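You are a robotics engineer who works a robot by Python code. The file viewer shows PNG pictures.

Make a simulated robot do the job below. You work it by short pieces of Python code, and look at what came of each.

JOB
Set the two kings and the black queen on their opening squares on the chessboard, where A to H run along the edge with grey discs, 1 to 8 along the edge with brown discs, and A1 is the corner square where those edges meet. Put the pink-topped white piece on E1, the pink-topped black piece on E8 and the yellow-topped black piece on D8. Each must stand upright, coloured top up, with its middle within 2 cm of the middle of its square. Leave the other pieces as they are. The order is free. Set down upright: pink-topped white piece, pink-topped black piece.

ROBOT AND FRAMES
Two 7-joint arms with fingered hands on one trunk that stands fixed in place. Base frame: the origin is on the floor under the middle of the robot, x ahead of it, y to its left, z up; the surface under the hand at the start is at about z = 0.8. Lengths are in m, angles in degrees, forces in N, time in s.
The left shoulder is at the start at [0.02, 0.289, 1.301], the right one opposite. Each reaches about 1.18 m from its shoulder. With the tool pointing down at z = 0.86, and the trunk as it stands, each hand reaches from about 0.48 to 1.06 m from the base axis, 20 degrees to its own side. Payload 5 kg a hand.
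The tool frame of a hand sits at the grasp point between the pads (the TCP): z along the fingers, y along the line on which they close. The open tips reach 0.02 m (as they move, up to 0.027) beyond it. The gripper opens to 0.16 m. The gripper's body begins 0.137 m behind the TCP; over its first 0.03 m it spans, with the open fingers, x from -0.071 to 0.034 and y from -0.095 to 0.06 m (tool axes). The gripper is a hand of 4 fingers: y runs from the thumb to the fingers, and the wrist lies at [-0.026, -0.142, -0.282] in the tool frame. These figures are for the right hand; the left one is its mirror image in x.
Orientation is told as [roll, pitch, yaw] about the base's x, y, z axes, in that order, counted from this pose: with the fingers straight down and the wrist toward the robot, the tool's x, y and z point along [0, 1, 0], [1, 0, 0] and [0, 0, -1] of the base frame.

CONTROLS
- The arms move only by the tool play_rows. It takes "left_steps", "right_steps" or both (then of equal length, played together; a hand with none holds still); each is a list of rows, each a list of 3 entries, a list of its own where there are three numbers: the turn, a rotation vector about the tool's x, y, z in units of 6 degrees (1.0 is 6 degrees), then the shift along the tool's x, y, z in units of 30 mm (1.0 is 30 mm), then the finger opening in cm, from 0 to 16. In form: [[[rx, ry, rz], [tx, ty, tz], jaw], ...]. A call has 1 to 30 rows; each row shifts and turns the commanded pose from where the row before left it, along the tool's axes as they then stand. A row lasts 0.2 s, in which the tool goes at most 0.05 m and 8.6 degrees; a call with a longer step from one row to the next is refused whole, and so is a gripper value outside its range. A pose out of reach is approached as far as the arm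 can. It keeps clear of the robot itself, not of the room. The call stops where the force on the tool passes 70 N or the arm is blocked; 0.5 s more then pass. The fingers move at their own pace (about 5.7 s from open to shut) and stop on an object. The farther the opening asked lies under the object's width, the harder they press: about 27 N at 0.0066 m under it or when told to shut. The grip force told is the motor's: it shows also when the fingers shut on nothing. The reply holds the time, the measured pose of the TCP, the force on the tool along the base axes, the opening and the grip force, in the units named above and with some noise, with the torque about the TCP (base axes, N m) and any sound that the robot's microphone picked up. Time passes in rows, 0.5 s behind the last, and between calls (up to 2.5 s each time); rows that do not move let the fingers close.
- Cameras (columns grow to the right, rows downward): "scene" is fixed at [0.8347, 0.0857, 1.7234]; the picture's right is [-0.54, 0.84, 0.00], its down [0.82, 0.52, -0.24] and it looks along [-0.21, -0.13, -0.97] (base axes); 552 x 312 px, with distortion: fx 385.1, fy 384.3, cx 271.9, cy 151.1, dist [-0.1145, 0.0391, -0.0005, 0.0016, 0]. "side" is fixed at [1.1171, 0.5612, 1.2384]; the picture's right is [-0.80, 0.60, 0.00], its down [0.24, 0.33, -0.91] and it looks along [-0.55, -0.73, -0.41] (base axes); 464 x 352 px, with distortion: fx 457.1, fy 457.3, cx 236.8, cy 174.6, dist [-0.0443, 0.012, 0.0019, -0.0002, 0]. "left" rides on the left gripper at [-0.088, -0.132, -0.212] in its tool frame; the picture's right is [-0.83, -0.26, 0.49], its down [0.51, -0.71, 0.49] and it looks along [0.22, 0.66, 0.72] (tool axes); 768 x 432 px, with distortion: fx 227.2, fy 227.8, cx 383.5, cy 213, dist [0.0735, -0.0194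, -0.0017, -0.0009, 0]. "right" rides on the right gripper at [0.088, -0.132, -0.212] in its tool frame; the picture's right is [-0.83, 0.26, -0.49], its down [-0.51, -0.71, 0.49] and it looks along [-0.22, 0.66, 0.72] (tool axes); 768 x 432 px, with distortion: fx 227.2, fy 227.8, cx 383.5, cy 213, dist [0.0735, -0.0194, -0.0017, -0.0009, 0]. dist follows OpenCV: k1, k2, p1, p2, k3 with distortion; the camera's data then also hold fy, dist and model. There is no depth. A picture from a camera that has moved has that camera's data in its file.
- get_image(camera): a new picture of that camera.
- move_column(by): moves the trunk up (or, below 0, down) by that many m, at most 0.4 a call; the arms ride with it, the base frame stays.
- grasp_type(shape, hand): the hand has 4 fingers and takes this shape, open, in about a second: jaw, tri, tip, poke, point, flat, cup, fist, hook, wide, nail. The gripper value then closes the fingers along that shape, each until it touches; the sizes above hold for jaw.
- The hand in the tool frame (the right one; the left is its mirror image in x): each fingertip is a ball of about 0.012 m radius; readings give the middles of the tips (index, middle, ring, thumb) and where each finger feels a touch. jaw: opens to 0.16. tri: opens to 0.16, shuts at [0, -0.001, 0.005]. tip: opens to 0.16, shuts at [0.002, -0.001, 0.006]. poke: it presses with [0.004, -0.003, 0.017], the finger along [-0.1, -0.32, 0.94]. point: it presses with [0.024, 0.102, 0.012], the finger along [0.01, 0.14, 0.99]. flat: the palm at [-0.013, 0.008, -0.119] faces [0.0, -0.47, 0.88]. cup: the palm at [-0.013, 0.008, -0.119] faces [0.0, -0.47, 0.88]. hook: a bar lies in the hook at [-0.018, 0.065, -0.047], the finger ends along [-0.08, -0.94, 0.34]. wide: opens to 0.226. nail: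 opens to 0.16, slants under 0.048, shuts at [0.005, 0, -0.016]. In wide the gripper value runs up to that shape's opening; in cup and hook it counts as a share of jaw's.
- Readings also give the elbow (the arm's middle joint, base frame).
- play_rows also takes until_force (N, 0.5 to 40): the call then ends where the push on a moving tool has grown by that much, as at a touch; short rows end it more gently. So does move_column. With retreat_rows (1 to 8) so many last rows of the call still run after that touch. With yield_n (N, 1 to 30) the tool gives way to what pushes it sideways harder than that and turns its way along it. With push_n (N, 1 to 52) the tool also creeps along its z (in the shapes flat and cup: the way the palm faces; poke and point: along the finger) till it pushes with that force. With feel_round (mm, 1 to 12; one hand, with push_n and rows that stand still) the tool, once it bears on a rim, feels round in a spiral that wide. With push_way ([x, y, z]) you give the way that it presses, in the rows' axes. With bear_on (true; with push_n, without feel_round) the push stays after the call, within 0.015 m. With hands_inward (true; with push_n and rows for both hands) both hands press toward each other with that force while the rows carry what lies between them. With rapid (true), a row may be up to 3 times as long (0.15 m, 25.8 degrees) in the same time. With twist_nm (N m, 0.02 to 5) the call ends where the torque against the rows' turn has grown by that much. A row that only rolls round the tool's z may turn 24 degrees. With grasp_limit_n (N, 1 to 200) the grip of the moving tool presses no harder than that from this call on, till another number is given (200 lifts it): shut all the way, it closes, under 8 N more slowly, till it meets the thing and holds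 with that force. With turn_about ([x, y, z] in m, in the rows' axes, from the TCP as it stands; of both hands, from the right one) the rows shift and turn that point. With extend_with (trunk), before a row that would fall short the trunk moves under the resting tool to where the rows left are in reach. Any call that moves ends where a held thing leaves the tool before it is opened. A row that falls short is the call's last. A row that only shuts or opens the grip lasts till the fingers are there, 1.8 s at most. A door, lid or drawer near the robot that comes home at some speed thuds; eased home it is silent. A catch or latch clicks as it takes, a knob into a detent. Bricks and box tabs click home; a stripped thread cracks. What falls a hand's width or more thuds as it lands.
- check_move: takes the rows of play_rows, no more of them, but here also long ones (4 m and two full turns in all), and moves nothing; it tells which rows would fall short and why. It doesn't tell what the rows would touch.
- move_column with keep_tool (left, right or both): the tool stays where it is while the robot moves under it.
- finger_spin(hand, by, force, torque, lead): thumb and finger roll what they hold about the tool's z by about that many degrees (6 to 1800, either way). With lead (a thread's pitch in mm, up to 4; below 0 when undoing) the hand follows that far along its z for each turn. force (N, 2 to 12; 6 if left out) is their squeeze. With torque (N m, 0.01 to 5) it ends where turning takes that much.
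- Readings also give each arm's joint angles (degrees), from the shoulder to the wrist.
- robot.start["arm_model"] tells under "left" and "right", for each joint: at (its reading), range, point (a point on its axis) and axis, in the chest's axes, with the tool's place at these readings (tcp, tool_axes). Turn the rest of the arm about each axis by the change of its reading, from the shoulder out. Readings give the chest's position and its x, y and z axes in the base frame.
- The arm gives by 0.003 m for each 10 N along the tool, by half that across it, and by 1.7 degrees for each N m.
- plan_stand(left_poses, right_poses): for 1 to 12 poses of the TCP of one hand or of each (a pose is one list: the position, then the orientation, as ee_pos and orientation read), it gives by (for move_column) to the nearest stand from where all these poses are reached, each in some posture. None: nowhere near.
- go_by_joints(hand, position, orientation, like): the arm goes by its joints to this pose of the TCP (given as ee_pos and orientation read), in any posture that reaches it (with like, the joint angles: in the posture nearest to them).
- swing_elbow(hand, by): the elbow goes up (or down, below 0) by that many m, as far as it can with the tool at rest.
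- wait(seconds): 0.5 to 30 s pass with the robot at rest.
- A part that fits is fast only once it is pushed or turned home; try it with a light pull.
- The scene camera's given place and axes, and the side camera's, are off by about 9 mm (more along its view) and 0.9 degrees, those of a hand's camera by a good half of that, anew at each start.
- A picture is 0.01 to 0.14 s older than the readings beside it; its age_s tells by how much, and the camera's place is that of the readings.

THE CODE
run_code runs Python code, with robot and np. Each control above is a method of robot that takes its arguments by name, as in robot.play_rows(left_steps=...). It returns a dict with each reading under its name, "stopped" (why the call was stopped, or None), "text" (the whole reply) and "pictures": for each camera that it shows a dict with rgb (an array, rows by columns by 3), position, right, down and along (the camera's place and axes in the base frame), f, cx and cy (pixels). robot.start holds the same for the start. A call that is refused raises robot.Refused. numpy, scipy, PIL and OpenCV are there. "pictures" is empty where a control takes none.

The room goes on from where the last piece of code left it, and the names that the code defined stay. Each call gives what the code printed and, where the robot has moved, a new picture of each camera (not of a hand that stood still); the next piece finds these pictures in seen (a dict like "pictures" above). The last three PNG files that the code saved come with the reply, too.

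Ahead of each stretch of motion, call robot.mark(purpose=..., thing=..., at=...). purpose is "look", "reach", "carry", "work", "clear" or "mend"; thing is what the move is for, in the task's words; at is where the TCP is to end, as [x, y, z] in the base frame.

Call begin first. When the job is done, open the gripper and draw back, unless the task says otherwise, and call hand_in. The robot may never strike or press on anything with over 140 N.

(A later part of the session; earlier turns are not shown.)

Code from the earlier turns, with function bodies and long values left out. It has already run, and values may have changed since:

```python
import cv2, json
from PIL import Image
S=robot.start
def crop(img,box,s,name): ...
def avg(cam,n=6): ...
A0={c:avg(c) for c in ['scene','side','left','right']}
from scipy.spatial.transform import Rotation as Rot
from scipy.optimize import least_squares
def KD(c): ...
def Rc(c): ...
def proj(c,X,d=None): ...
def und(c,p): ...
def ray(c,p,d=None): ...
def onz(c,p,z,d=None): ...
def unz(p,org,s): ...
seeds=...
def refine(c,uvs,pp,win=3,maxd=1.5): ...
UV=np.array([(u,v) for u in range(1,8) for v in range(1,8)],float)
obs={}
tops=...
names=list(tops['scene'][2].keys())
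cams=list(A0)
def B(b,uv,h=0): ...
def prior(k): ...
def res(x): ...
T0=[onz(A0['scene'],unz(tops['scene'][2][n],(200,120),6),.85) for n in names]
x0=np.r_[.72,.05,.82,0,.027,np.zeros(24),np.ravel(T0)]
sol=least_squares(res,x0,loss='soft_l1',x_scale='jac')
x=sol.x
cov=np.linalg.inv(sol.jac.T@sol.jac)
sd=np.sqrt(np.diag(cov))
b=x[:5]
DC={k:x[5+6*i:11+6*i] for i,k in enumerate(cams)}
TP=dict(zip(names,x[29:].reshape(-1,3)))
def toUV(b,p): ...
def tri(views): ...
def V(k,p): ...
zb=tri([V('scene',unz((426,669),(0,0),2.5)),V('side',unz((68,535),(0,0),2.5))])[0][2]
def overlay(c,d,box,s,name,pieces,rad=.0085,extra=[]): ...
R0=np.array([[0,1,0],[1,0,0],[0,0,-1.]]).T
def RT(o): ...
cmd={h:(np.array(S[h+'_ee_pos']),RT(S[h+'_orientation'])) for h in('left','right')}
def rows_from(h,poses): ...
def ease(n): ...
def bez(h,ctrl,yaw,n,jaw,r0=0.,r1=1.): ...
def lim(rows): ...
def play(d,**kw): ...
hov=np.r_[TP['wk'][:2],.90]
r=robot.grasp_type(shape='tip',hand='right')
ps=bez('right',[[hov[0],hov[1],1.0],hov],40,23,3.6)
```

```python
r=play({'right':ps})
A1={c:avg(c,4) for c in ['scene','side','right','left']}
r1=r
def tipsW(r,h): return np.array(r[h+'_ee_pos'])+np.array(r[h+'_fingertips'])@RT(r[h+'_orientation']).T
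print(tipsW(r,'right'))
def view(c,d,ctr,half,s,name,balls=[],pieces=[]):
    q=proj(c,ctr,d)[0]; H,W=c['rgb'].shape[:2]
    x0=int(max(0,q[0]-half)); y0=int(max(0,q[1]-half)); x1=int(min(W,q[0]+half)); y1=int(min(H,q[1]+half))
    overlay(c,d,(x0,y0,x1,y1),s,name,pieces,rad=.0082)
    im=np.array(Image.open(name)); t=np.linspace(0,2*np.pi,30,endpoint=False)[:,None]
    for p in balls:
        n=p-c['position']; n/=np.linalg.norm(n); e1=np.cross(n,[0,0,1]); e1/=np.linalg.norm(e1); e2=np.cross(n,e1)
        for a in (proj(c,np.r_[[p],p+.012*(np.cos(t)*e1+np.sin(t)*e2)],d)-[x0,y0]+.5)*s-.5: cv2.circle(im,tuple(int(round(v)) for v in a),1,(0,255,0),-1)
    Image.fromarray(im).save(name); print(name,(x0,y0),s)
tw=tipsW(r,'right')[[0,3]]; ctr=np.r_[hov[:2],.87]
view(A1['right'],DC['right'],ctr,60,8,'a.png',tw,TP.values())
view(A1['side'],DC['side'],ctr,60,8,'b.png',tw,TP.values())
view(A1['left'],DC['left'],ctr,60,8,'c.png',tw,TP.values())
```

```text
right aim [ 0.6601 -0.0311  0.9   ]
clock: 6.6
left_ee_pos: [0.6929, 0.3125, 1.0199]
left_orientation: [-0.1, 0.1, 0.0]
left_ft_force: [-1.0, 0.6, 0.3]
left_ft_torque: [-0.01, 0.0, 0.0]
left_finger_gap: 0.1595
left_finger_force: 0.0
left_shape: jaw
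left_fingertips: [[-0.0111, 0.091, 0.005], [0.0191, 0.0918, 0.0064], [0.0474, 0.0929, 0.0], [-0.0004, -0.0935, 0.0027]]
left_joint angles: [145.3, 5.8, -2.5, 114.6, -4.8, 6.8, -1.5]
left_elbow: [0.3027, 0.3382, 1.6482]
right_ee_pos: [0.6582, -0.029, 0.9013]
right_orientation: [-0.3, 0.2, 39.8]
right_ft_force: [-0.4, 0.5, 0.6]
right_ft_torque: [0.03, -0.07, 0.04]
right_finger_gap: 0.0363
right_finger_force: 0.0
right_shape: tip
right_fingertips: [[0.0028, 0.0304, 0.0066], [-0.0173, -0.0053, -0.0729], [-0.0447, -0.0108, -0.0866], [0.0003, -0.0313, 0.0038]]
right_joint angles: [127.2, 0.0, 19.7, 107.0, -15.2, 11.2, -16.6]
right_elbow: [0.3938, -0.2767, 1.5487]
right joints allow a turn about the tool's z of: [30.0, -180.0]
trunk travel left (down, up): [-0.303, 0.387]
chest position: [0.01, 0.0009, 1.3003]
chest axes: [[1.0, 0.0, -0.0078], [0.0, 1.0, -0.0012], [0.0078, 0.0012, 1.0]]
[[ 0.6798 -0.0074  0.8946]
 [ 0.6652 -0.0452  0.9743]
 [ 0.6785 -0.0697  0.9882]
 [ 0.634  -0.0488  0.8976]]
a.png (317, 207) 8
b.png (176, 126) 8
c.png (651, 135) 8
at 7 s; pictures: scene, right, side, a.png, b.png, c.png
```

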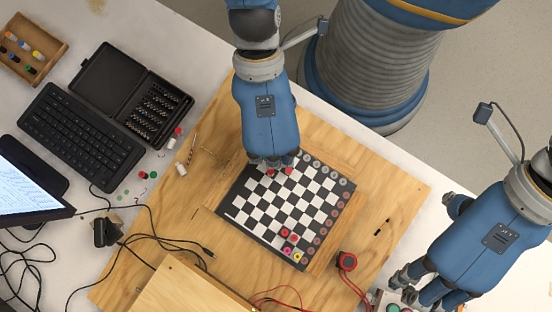

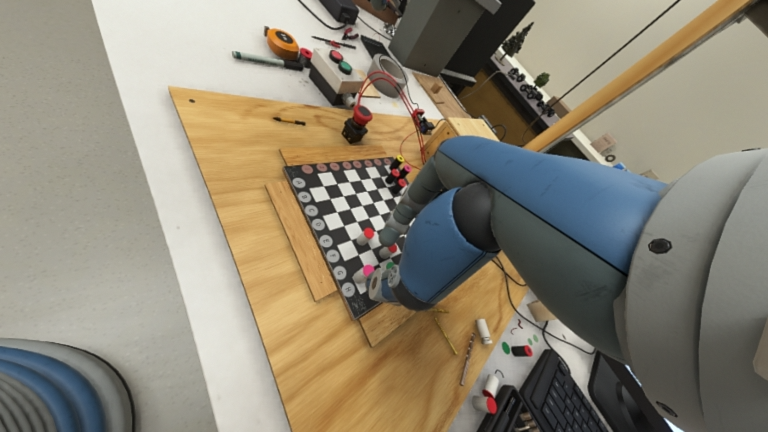

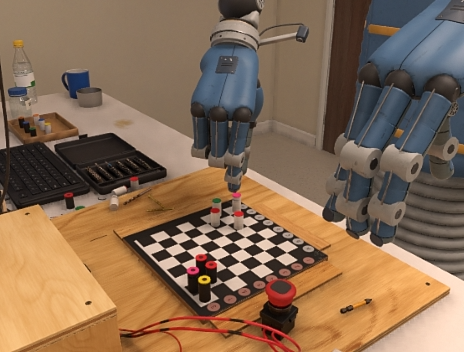

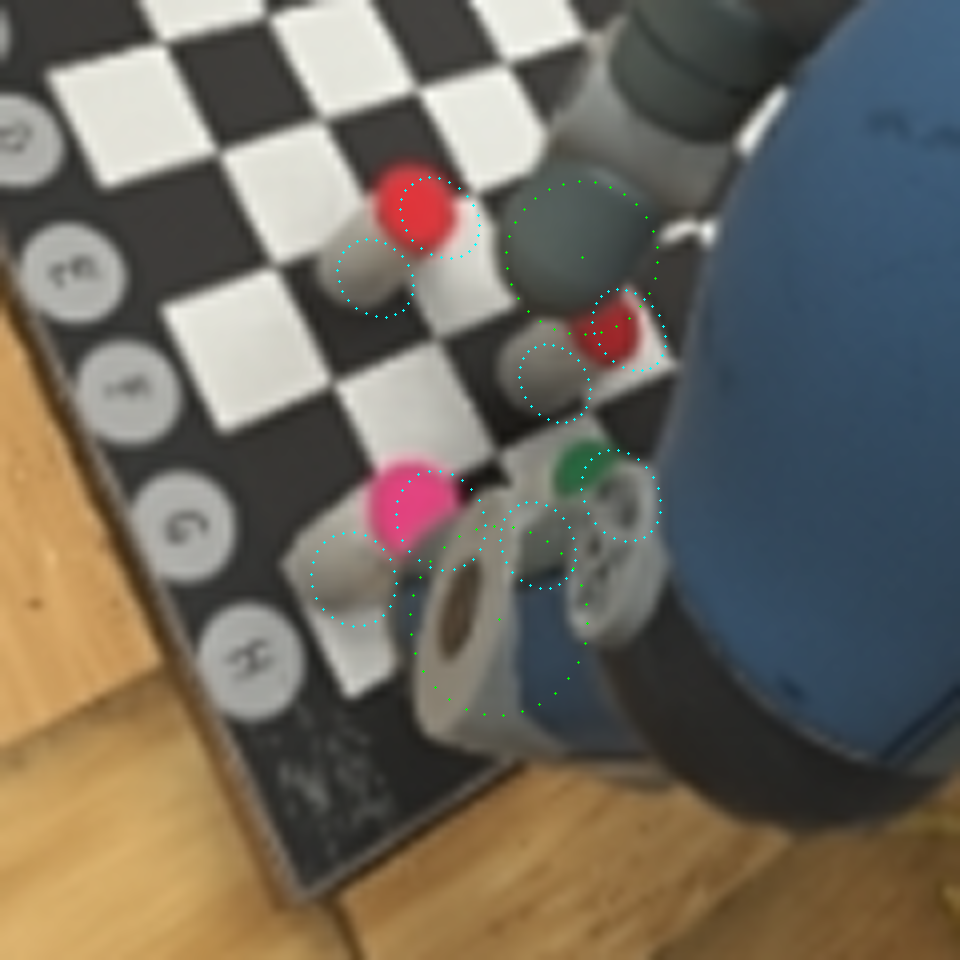

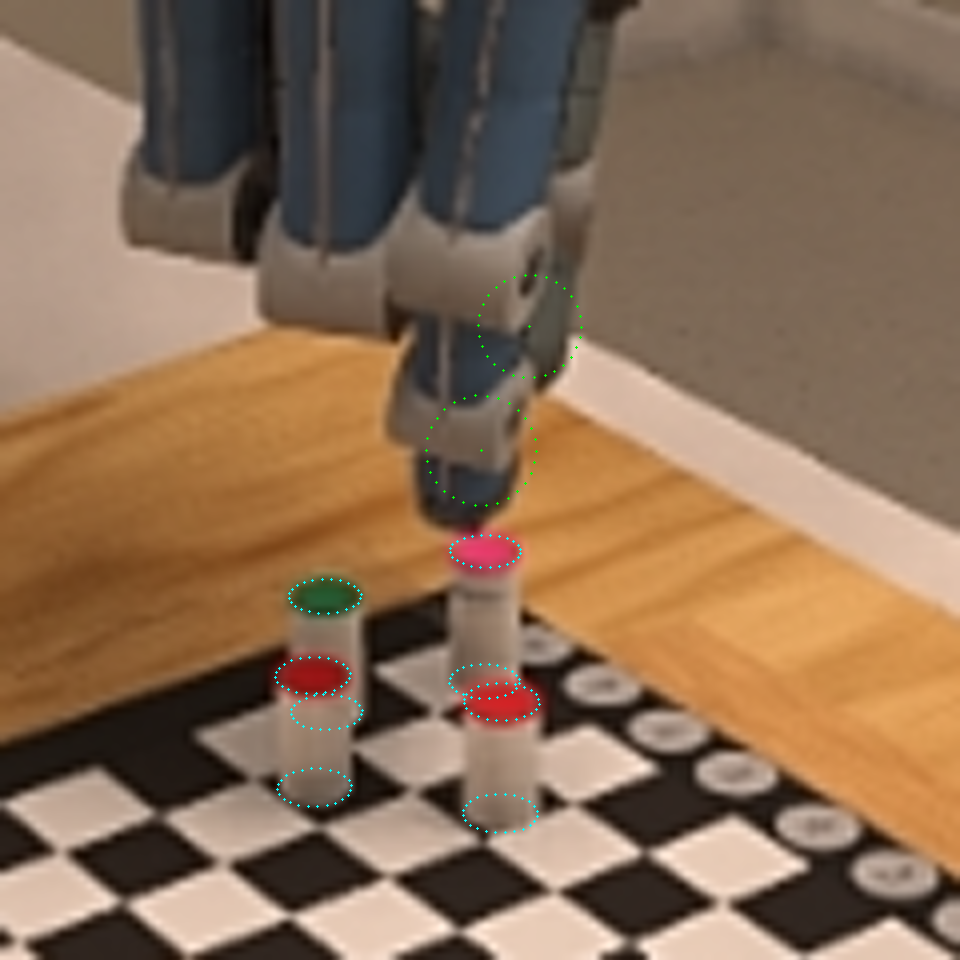

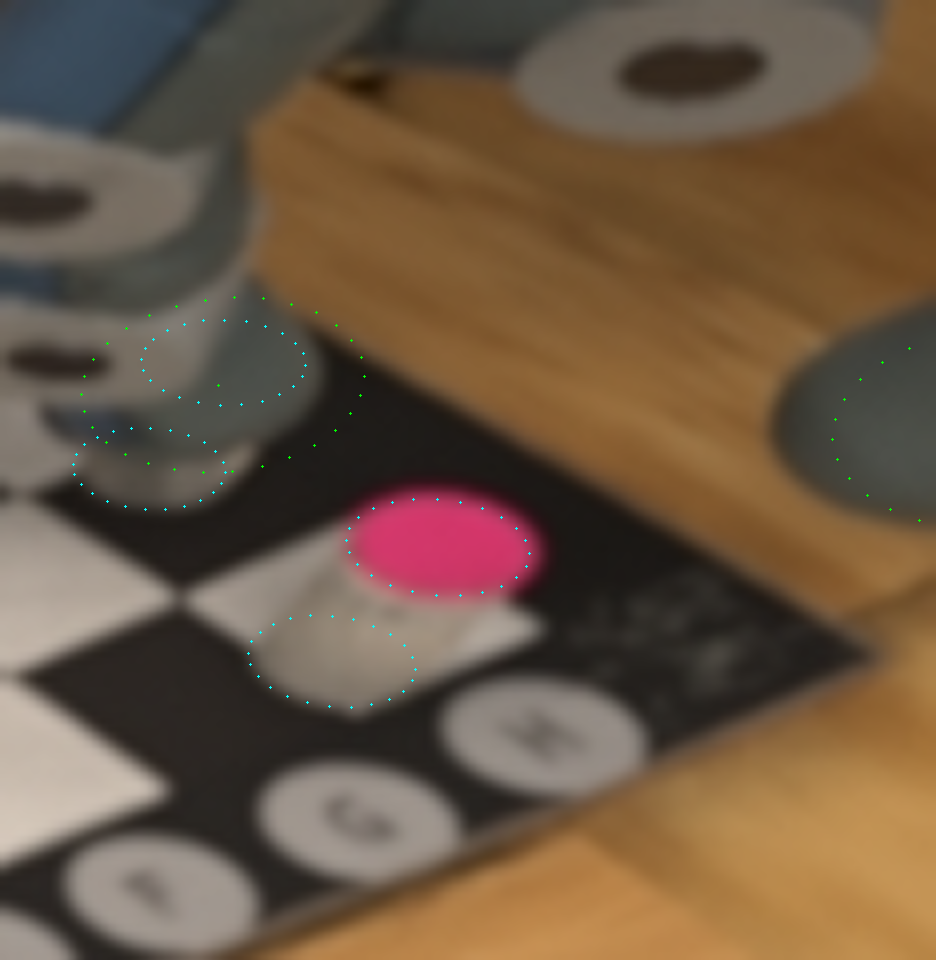

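```python
def corners(c,d,b,shift=(0,0),maxd=2.5,win=2.5):
    pp=proj(c,B(b,UV),d)+shift
    o=refine(c,UV,pp,win=win,maxd=maxd)
    g=cv2.cvtColor(c['rgb'],cv2.COLOR_RGB2GRAY).astype(np.float32); keep=[]
    for uv,q in o:
        sh=q-proj(c,B(b,uv),d)[0]
        s=[float(cv2.getRectSubPix(g,(1,1),tuple(map(float,proj(c,B(b,uv+e),d)[0]+sh)))[0,0]) for e in np.array([(1,1),(-1,-1),(1,-1),(-1,1)])*.25]
        if (uv[0]+uv[1])%2: s=s[2:]+s[:2]
        if min(s[2:])>1.7*max(s[:2]): keep.append((uv,q))
    uv=np.array([a for a,_ in keep]); px=np.array([q for _,q in keep])
    H,m=cv2.findHomography(uv,und(c,px)*c['f'],cv2.RANSAC,0.35); m=m.ravel()>0
    print('corners',len(o),len(keep),m.sum()); return uv[m],px[m]
views=[dict(k=k,c=A0[k],uv=obs[k][0],px=obs[k][1],tops={n:unz(p,tops[k][0],tops[k][1]) for n,p in tops[k][2].items()},pts=[]) for k in cams]
uv,px=corners(A1['right'],DC['right'],b,shift=(-2.2,-1.5))
views.append(dict(k='right',c=A1['right'],uv=uv,px=px,tops=dict(wk=unz((414,507),(317,207),8),wr2=unz((415,206),(317,207),8)),pts=[(tw[0],unz((578,238),(317,207),8),.8)]))
uv,px=corners(A1['side'],DC['side'],b)
views.append(dict(k='side',c=A1['side'],uv=uv,px=px,tops={},pts=[(tw[0],unz((467,474),(176,126),8),.7)]))
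uv,px=corners(A1['left'],DC['left'],b)
views.append(dict(k='left',c=A1['left'],uv=uv,px=px,tops=dict(wk=unz((444,545),(651,135),8)),pts=[(tw[0],unz((180,372),(651,135),8),1.5)]))
def bundle(views,b0):
    def res(x):
        b=x[:5]; T=dict(zip(names,x[29:53].reshape(-1,3))); E=x[53:].reshape(-1,6); out=[]
        D={k:x[5+6*i:11+6*i] for i,k in enumerate(cams)}
        for k in cams: out.append(D[k]/prior(k))
        for v,e in zip(views,E):
            d=D[v['k']]+e; hand=v['k'] in('left','right')
            out.append(e/(np.array([.002]*3+[.0008]*3)*(1 if hand else .05)))
            out.append(((proj(v['c'],B(b,v['uv']),d)-v['px'])/.2).ravel())
            for n,p in v['tops'].items(): out.append((proj(v['c'],T[n],d)[0]-p)/.4)
            for X,p,s in v['pts']: out.append((proj(v['c'],X,d)[0]-p)/s)
        return np.concatenate(out)
    x0=np.r_[b0,np.ravel([DC[k] for k in cams]),np.ravel([TP[n] for n in names]),np.zeros(6*len(views))]
    sol=least_squares(res,x0,x_scale='jac'); x=sol.x
    sd=np.sqrt(np.diag(np.linalg.inv(sol.jac.T@sol.jac)))
    D={k:x[5+6*i:11+6*i] for i,k in enumerate(cams)}
    print(x[:5],sd[:5],np.sqrt(np.mean(sol.fun**2)))
    for v,e in zip(views,x[53:].reshape(-1,6)):
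        v['d']=D[v['k']]+e; print(v['k'],np.degrees(v['d'][:3]),v['d'][3:],'|',np.degrees(e[:3]).round(2),e[3:],[ (proj(v['c'],X,v['d'])[0]-p).round(1) for X,p,s in v['pts']])
    return x[:5],D,dict(zip(names,x[29:53].reshape(-1,3)))
b,DC,TP=bundle(views,b)
for n in names: print(n,TP[n],toUV(b,TP[n]),TP[n][2]-b[2])
view(A1['right'],views[4]['d'],ctr,60,8,'a.png',tw,TP.values())
view(A1['side'],views[5]['d'],ctr,60,8,'b.png',tw,TP.values())
view(A1['left'],views[6]['d'],ctr+[0,0,.03],120,5,'c.png',tw,TP.values())
```

```text
corners 35 26 26
corners 46 39 38
corners 45 44 43
[ 0.7488  0.0491  0.8216 -0.0022  0.0253] [0.0008 0.0008 0.001  0.0025 0.0001] 0.49262717450228266
scene [0.8628 0.894  0.7072] [-0.0031  0.0028 -0.0015] | [0. 0. 0.] [-0.  0. -0.] []
side [ 0.8298 -0.7691  0.142 ] [ 0.0032 -0.0049 -0.0025] | [-0.  0.  0.] [-0. -0. -0.] []
left [-0.0576  0.1801  0.2365] [ 0.0003  0.0014 -0.0039] | [0.   0.   0.02] [ 0.      0.     -0.0003] []
right [ 0.2729 -0.0341 -0.2816] [-0.0004  0.0042 -0.0089] | [0.06 0.03 0.  ] [-0.0003  0.0004  0.    ] []
right [ 0.1734 -0.0964 -0.3291] [ 0.0003  0.0036 -0.0091] | [-0.03 -0.04 -0.04] [ 0.0003 -0.0001 -0.0002] [array([-1. ,  0.3])]
side [ 0.8302 -0.7706  0.142 ] [ 0.0032 -0.0049 -0.0025] | [ 0. -0. -0.] [ 0.  0. -0.] [array([-0.4, -1. ])]
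left [-0.0721  0.2026  0.2192] [ 0.0002  0.0014 -0.0033] | [-0.01  0.02  0.01] [-0.      0.0001  0.0002] [array([-0.7,  0. ])]
wk [ 0.6549 -0.0317  0.8562] [7.195  0.3006] 0.03456032812139587
wg [ 0.693  -0.0421  0.852 ] [7.6025 1.8048] 0.030353150839370624
wr1 [ 0.7146 -0.0161  0.8503] [6.5764 2.6562] 0.028626716322216583
wr2 [0.6882 0.0175 0.8499] [5.2525 1.6082] 0.028263093306489573
br1 [0.8126 0.0875 0.8506] [2.4778 6.5117] 0.028953351890520174
br2 [0.811  0.1117 0.8502] [1.5235 6.4458] 0.028519407076617043
bk [0.8429 0.1137 0.856 ] [1.4441 7.7075] 0.034341704755838975
bq [0.8413 0.1395 0.8553] [0.4255 7.6422] 0.033706866732577834
a.png (316, 204) 8
b.png (174, 128) 8
c.png (599, 57) 5
at 7 s; pictures: a.png, b.png, c.png
```

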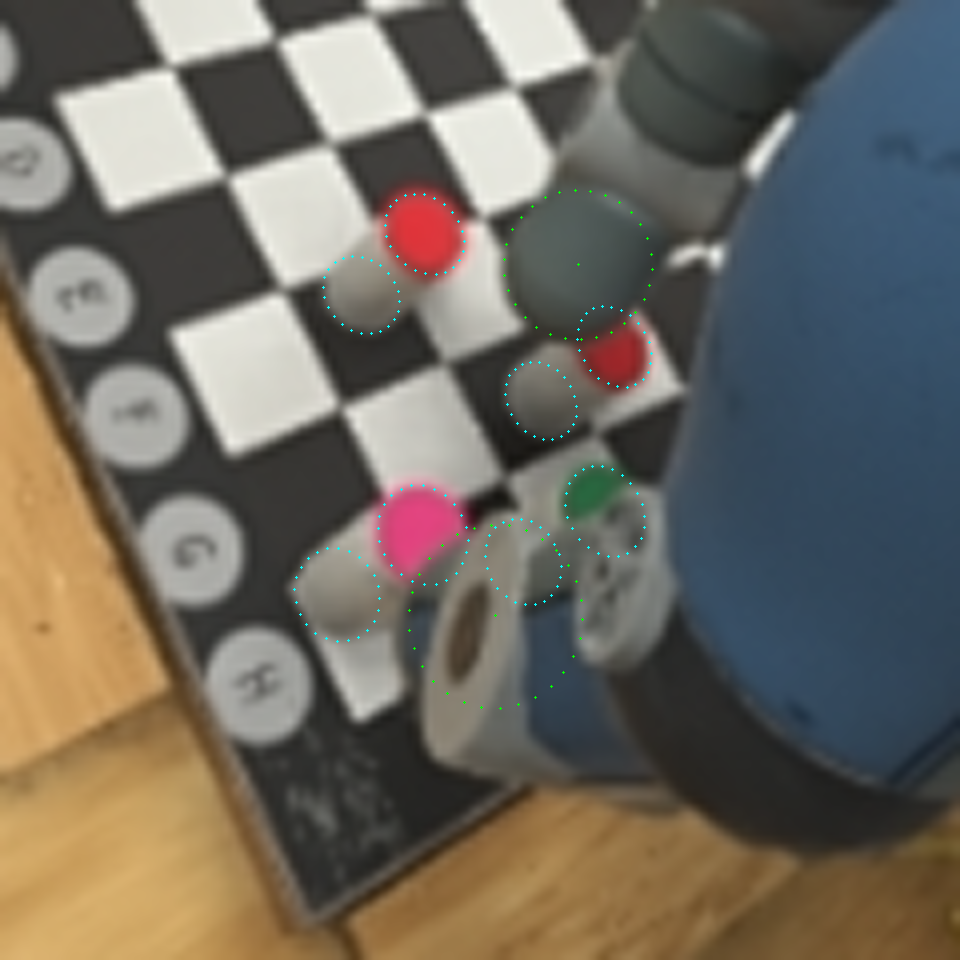

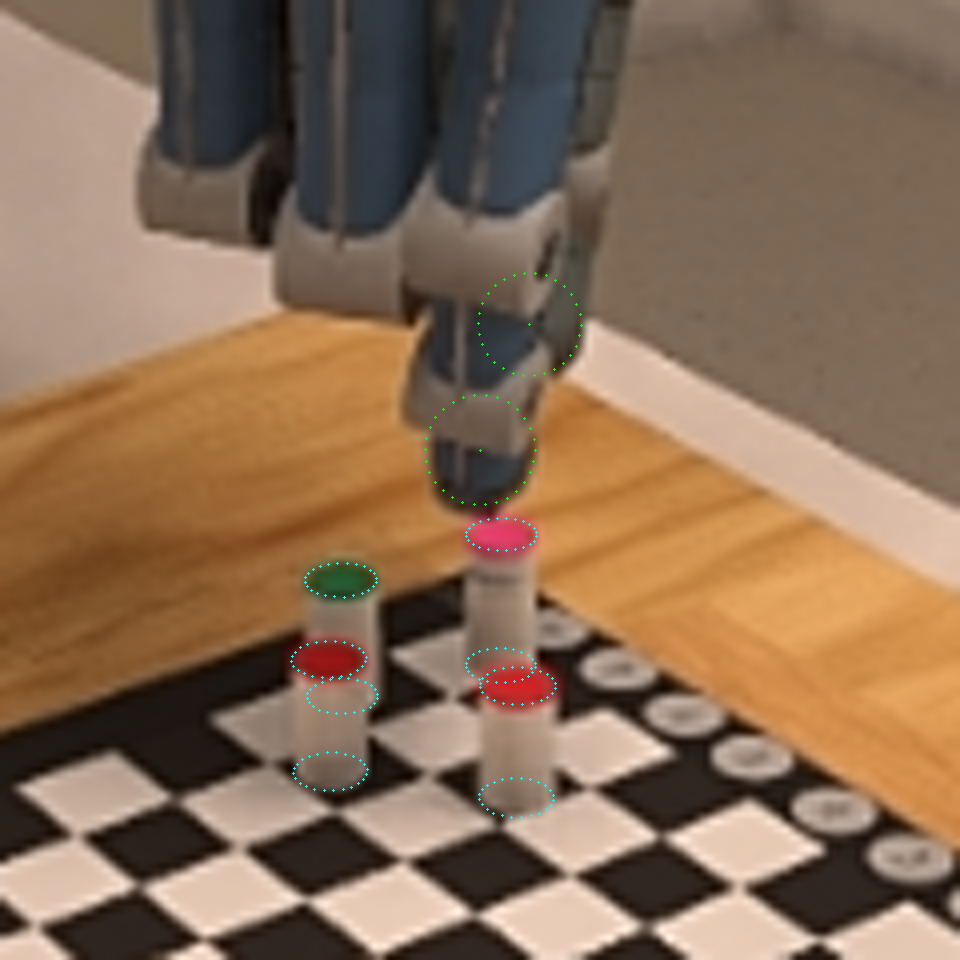

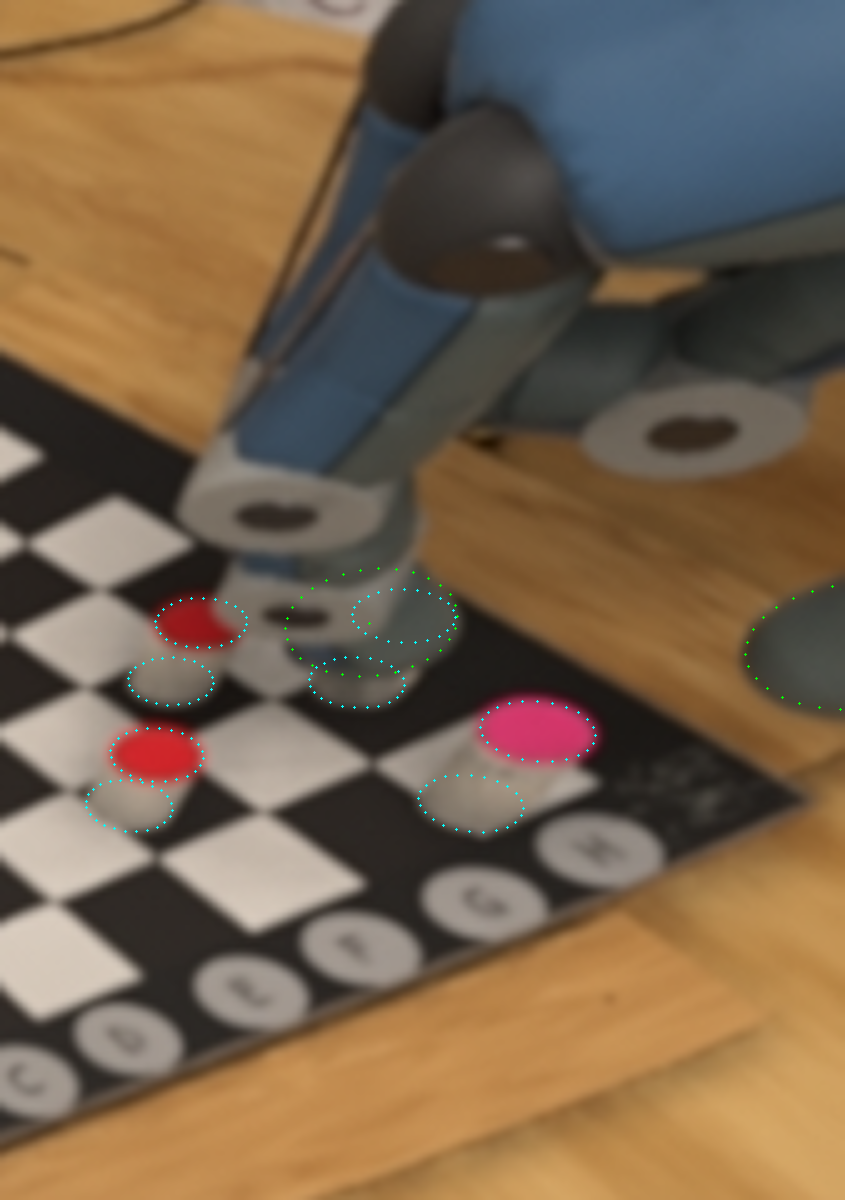

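```python
from math import comb
def sync(r,h): cmd[h]=(np.array(r[h+'_ee_pos']),RT(r[h+'_orientation']))
def RG(yaw): return RT([0,0,yaw])@Rot.from_rotvec([-2.5,0,0],degrees=True).as_matrix()
G={'right':np.array([.0015,0,.0053]),'left':np.array([-.0015,0,.0053])}
def tcp(h,xy,z,yaw): return np.r_[xy[:2],z]-RG(yaw)@G[h]
def bez(h,ctrl,Q,n,jaw,r0=0.,r1=1.,start=None):
    p,R=start if start is not None else cmd[h]; C=np.array([p]+[np.array(c,float) for c in ctrl]); m=len(C)-1
    t=np.linspace(0,1,400)[:,None]; X=sum(comb(m,i)*t**i*(1-t)**(m-i)*C[i] for i in range(m+1))
    L=np.r_[0,np.cumsum(np.linalg.norm(np.diff(X,axis=0),axis=1))]; L/=max(L[-1],1e-9)
    rv=Rot.from_matrix(Q@R.T).as_rotvec(); out=[]
    for s in ease(n):
        a=np.clip((s-r0)/(r1-r0),0,1)
        out.append((np.array([np.interp(s,L,X[:,k]) for k in range(3)]),Rot.from_rotvec(rv*a).as_matrix()@R,jaw))
    return out
def show(r,h):
    print('\n'.join(l for l in r['text'].split('\n') if not l.startswith(('left' if h=='right' else 'right','trunk','chest a'))))
def play(d,**kw):
    r=robot.play_rows(**{h+'_steps':rows_from(h,p) for h,p in d.items()},**kw)
    for h,p in d.items():
        cmd[h]=(p[-1][0],p[-1][1]) if not r['stopped'] else (np.array(r[h+'_ee_pos']),p[-1][1])
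        print(h,'aim',p[-1][0],'stopped',r['stopped']); show(r,h)
    return r
def hold(h,n,jaw): return [(cmd[h][0],cmd[h][1],jaw)]*n
sync(r1,'right')
zg=b[2]+.024
g=tcp('right',TP['wk'],zg,40)
robot.mark(purpose='reach',thing='pink-topped white piece',at=g.tolist())
r=play({'right':bez('right',[g+[0,0,.035],g],RG(40),8,3.0,0,.6)})
tw=tipsW(r,'right')[[0,3]]; print(tw,tw.mean(0),TP['wk'])
err=np.linalg.norm(tw.mean(0)[:2]-TP['wk'][:2]); print(err)
if err<.002 and not r['stopped']:
    r=play({'right':hold('right',2,0)},grasp_limit_n=6)
    tw=tipsW(r,'right')[[0,3]]; print(tw,tw.mean(0))
A2={c:avg(c,3) for c in ['side','right','left']}
ctr=np.r_[TP['wk'][:2],.85]
for k,n in zip(A2,'abc'): view(A2[k],DC[k],ctr,55,8,n+'.png',tw,TP.values())
```

```text
right aim [ 0.6557 -0.033   0.8509] stopped None
clock: 8.5
right_ee_pos: [0.6566, -0.0322, 0.852]
right_orientation: [0.4, -2.8, 39.8]
right_ft_force: [0.1, -0.3, -0.7]
right_ft_torque: [0.03, -0.02, 0.02]
right_finger_gap: 0.0297
right_finger_force: 0.0
right_shape: tip
right_fingertips: [[0.0029, 0.0279, 0.0071], [-0.0166, -0.0053, -0.0735], [-0.0447, -0.0108, -0.0866], [0.0003, -0.0298, 0.0034]]
right_joint angles: [120.8, 1.6, 19.1, 106.8, -17.3, 18.9, -18.2]
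right_elbow: [0.4201, -0.2898, 1.5018]
right joints allow a turn about the tool's z of: [360.0, -180.0]
chest position: [0.0101, 0.0008, 1.3002]
[[ 0.6764 -0.0119  0.8463]
 [ 0.6337 -0.0509  0.8472]] [ 0.655  -0.0314  0.8467] [ 0.6549 -0.0317  0.8562]
0.00030588579450531076
right aim [ 0.6557 -0.033   0.8509] stopped None
clock: 10.3
right_ee_pos: [0.6566, -0.0327, 0.8518]
right_orientation: [0.4, -2.8, 39.8]
right_ft_force: [0.2, -0.6, -0.1]
right_mean force: [0.05, -0.12, 0.07]
right_ft_torque: [-0.01, 0.0, -0.05]
right_finger_gap: 0.0135
right_finger_force: 6.3
right_shape: tip
right_fingertips: [[0.0034, 0.0168, 0.0059], [-0.0158, -0.0055, -0.0864], [-0.0446, -0.0092, -0.0989], [0.0002, -0.0217, 0.0043]]
right_touch: [[0.003, 0.0074, 0.0065], -, -, [-0.0005, -0.0096, 0.0056]]
right_joint angles: [120.8, 1.7, 19.0, 106.8, -17.4, 18.9, -18.2]
right_elbow: [0.4201, -0.2898, 1.5018]
right joints allow a turn about the tool's z of: [360.0, -180.0]
chest position: [0.0101, 0.0008, 1.3002]
[[ 0.6675 -0.0191  0.8468]
 [ 0.64   -0.0463  0.8464]] [ 0.6537 -0.0327  0.8466]
a.png (181, 142) 8
b.png (330, 200) 8
c.png (648, 150) 8
at 10 s; pictures: scene, right, side, a.png, b.png, c.png
```

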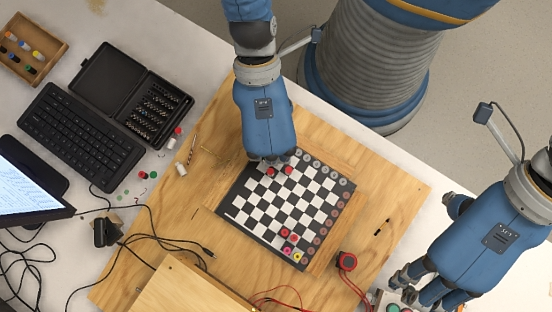

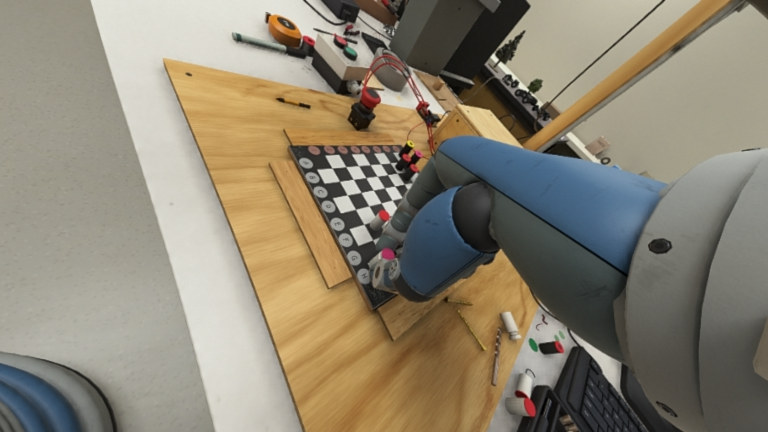

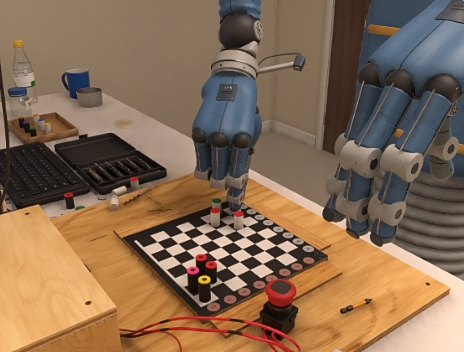

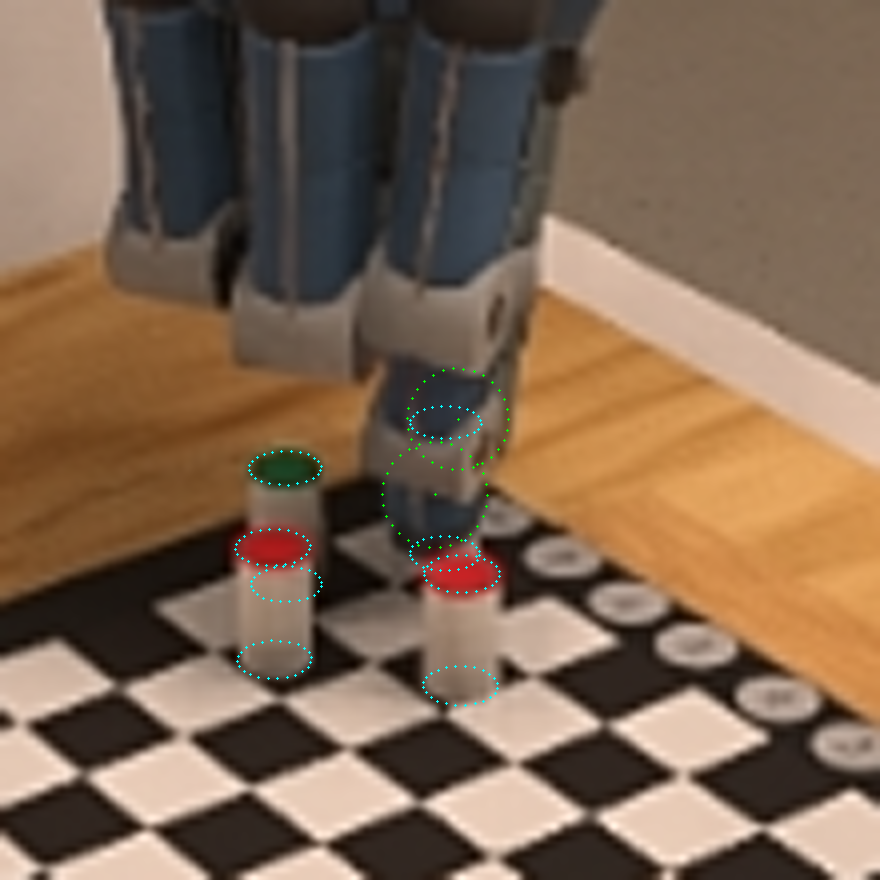

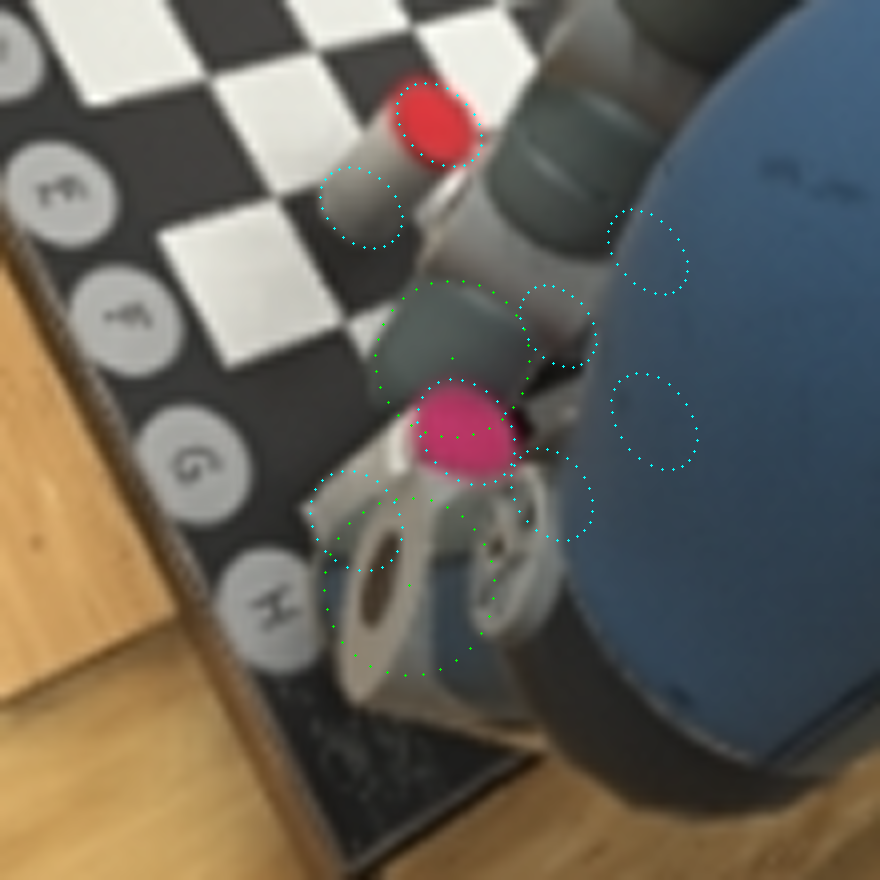

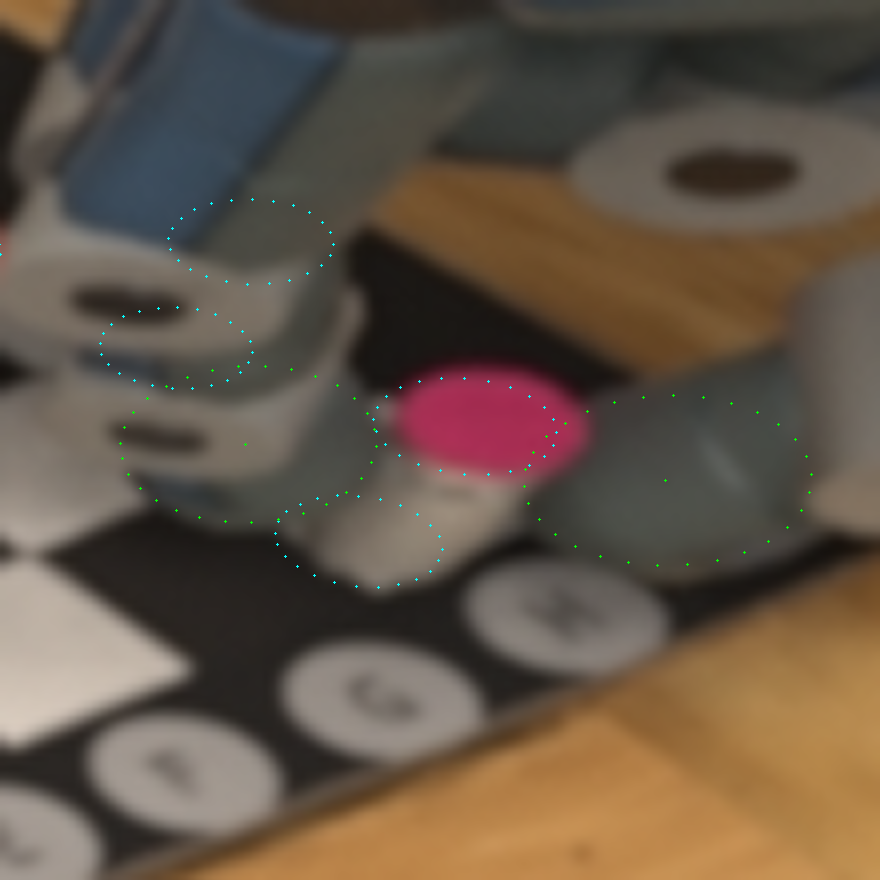

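```python
G={'right':np.array([.0017,-.002,.0053]),'left':np.array([-.0017,-.002,.0053])}
rg=r; zpick=cmd['right'][0][2]
off=np.array(r['right_ee_pos'])-cmd['right'][0]
E1=B(b,(4.5,.5))[0]
e=tcp('right',E1,zg,40)-off; e[2]=zpick
robot.mark(purpose='carry',thing='pink-topped white piece',at=e.tolist())
p=cmd['right'][0]
ps=bez('right',[p+[0,0,.04],p+[0,0,.055],e+[0,0,.055],e+[0,0,.04],e+[0,0,.007]],RG(40),14,0)
print(lim(rows_from('right',ps)))
r=play({'right':ps})
tw=tipsW(r,'right')[[0,3]]; print(tw,tw.mean(0),E1)
A2={c:avg(c,3) for c in ['side','right','left']}
ctr=np.r_[E1[:2],.85]
for k,n in zip(A2,'abc'): view(A2[k],DC[k],ctr,55,8,n+'.png',tw,[TP['wr2'],TP['wg'],TP['wr1'],np.r_[tw.mean(0)[:2],TP['wk'][2]+.007]])
```

```text
(np.float64(2.1322706309352568e-16), np.float64(0.013786267102273613))
right aim [0.6617 0.0362 0.8579] stopped None
clock: 13.4
right_ee_pos: [0.6628, 0.0353, 0.8599]
right_orientation: [0.4, -2.8, 39.8]
right_ft_force: [0.1, -0.7, -0.5]
right_ft_torque: [0.05, -0.05, 0.02]
right_finger_gap: 0.0135
right_finger_force: 6.4
right_shape: tip
right_fingertips: [[0.0034, 0.0168, 0.0059], [-0.0142, -0.0039, -0.0917], [-0.0444, -0.0071, -0.1034], [0.0002, -0.0217, 0.0043]]
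right_touch: [[0.0029, 0.0066, 0.0065], -, -, [0.0002, -0.0083, 0.0055]]
right_joint angles: [121.4, -6.6, 20.7, 102.6, -12.1, 17.0, -15.2]
right_elbow: [0.4128, -0.2242, 1.5021]
right joints allow a turn about the tool's z of: [210.0, -170.0]
chest position: [0.0103, 0.0028, 1.2992]
[[0.6737 0.0489 0.8549]
 [0.6462 0.0217 0.8545]] [0.6599 0.0353 0.8547] [0.6601 0.0366 0.8216]
a.png (202, 157) 8
b.png (326, 203) 8
c.png (579, 175) 8
at 13 s; pictures: scene, right, side, a.png, b.png, c.png
```

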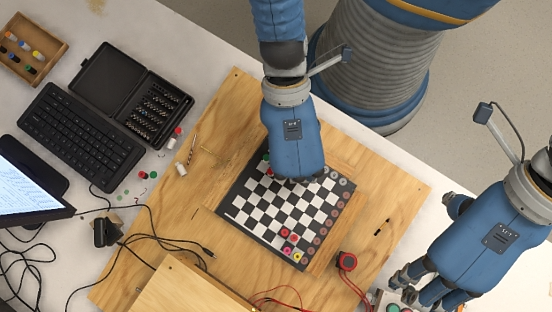

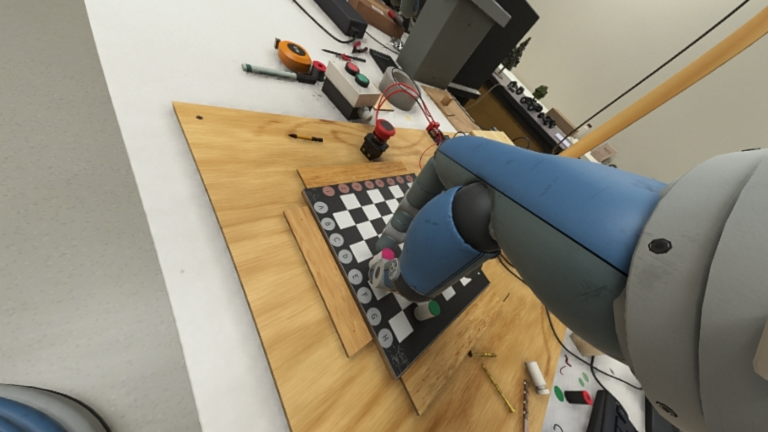

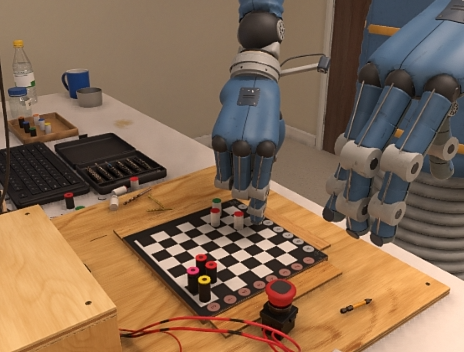

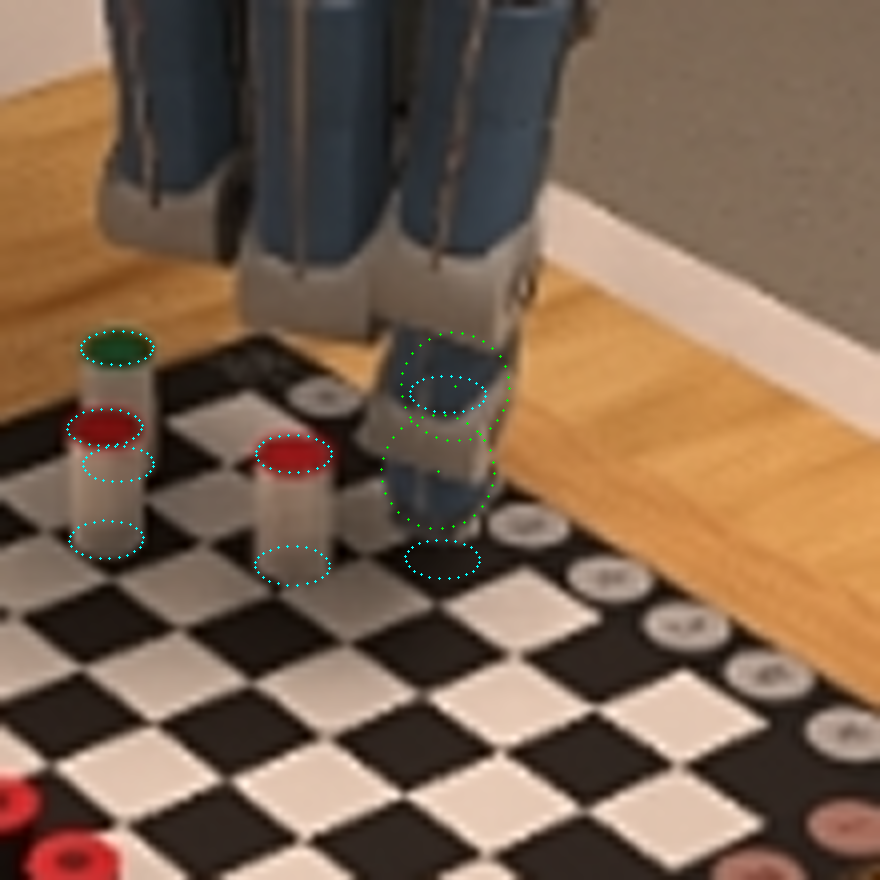

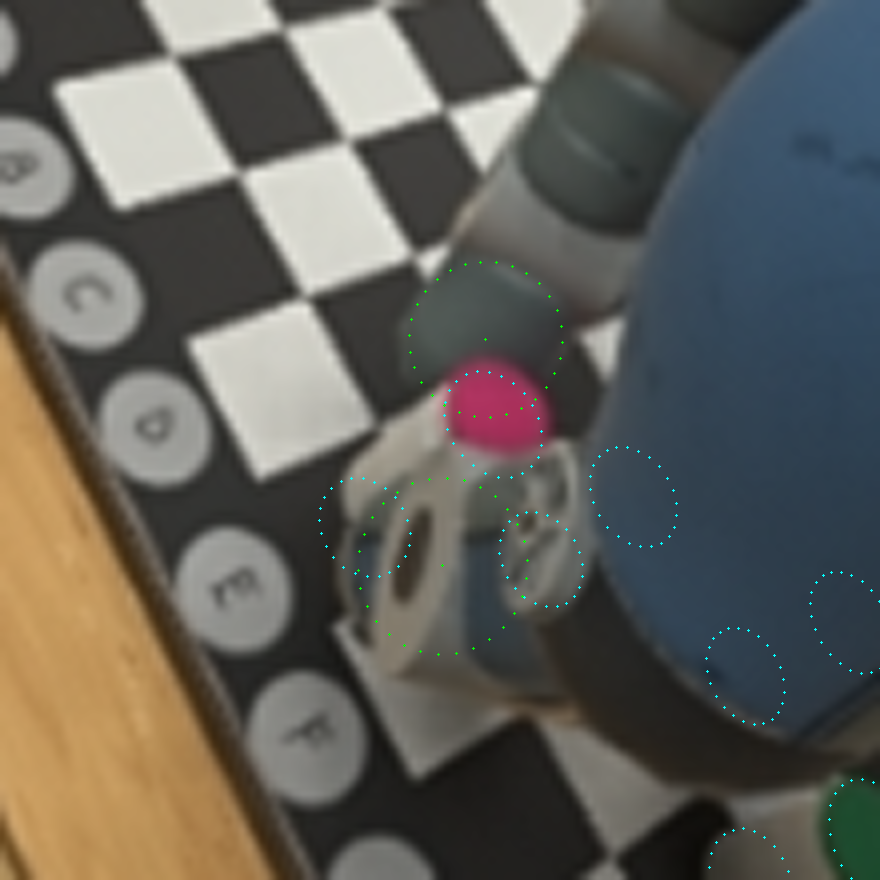

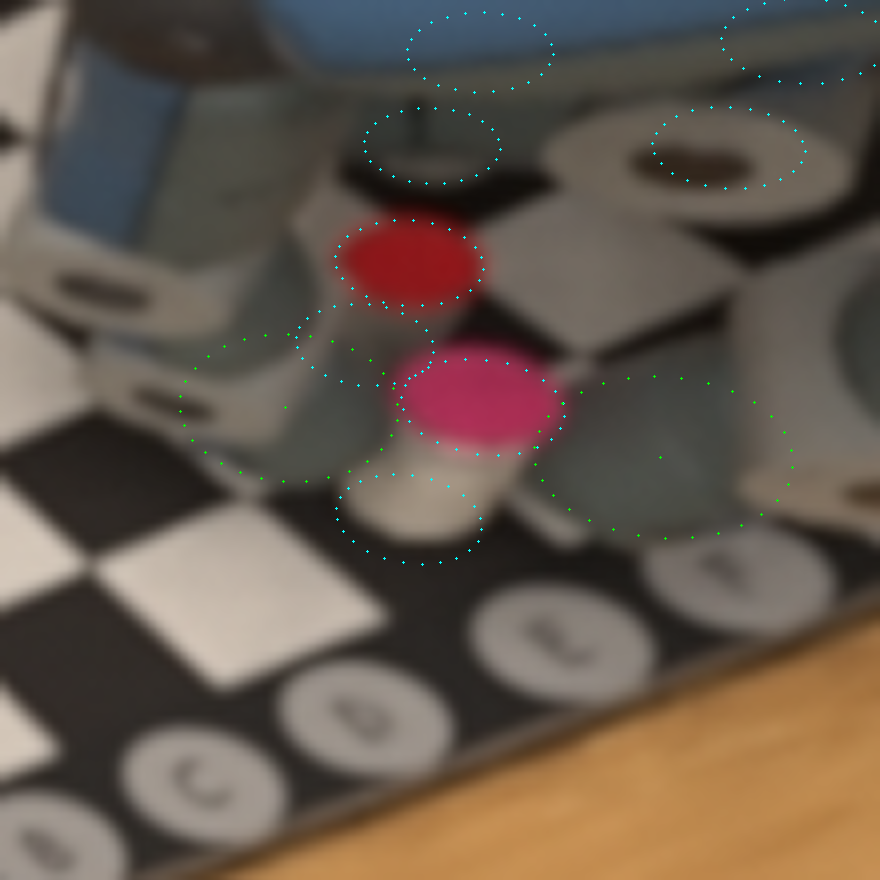

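```python
sync(r,'right')
e=cmd['right'][0].copy(); e[:2]+=E1[:2]-tw.mean(0)[:2]; e[2]=rg['right_ee_pos'][2]-.001
r=play({'right':bez('right',[e],cmd['right'][1],5,0)},until_force=2.5)
if r['right_ee_pos'][2]<rg['right_ee_pos'][2]+.001:
    robot.mark(purpose='clear',thing='pink-topped white piece',at=e.tolist())
    r=play({'right':hold('right',2,3.2)})
tw=tipsW(r,'right')[[0,3]]; print(tw,tw.mean(0),E1)
A2={c:avg(c,3) for c in ['right','left']}
for k,n in zip(A2,'abc'): view(A2[k],DC[k],ctr,55,8,n+'.png',tw,[TP['wr2'],np.r_[E1[:2],TP['wk'][2]]])
```

```text
right aim [0.663  0.0366 0.8508] stopped None
clock: 14.9
right_ee_pos: [0.6644, 0.0374, 0.8516]
right_orientation: [0.4, -2.7, 39.8]
right_ft_force: [-0.7, -0.6, 0.9]
right_ft_torque: [-0.01, 0.02, -0.01]
right_finger_gap: 0.0135
right_finger_force: 5.9
right_shape: tip
right_fingertips: [[0.0034, 0.0168, 0.0059], [-0.0142, -0.0039, -0.0917], [-0.0444, -0.0071, -0.1034], [0.0002, -0.0217, 0.0043]]
right_touch: [[0.0032, 0.007, 0.0056], -, -, [-0.0002, -0.0088, 0.0048]]
right_joint angles: [120.4, -6.9, 20.5, 102.0, -12.1, 17.5, -15.2]
right_elbow: [0.419, -0.2193, 1.4945]
right joints allow a turn about the tool's z of: [190.0, -140.0]
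chest position: [0.0101, 0.0028, 1.2993]
right aim [0.663  0.0366 0.8508] stopped None
clock: 16.4
right_ee_pos: [0.6628, 0.0364, 0.8489]
right_orientation: [0.4, -2.8, 39.8]
right_ft_force: [0.2, 0.6, 0.2]
right_mean force: [-0.11, 0.1, 0.38]
right_ft_torque: [-0.01, 0.02, 0.04]
right_finger_gap: 0.0309
right_finger_force: 0.0
right_shape: tip
right_fingertips: [[0.002, 0.0285, 0.0072], [-0.015, -0.0063, -0.075], [-0.0445, -0.0113, -0.0869], [-0.0007, -0.0303, 0.0052]]
right_joint angles: [120.3, -6.9, 20.5, 102.0, -12.1, 17.6, -15.2]
right_elbow: [0.4156, -0.2232, 1.4975]
right joints allow a turn about the tool's z of: [190.0, -140.0]
chest position: [0.0102, 0.0028, 1.2992]
[[0.6836 0.0564 0.8431]
 [0.6402 0.0167 0.8422]] [0.6619 0.0366 0.8427] [0.6601 0.0366 0.8216]
a.png (330, 202) 8
b.png (579, 175) 8
at 16 s; pictures: scene, right, side, a.png, b.png
```

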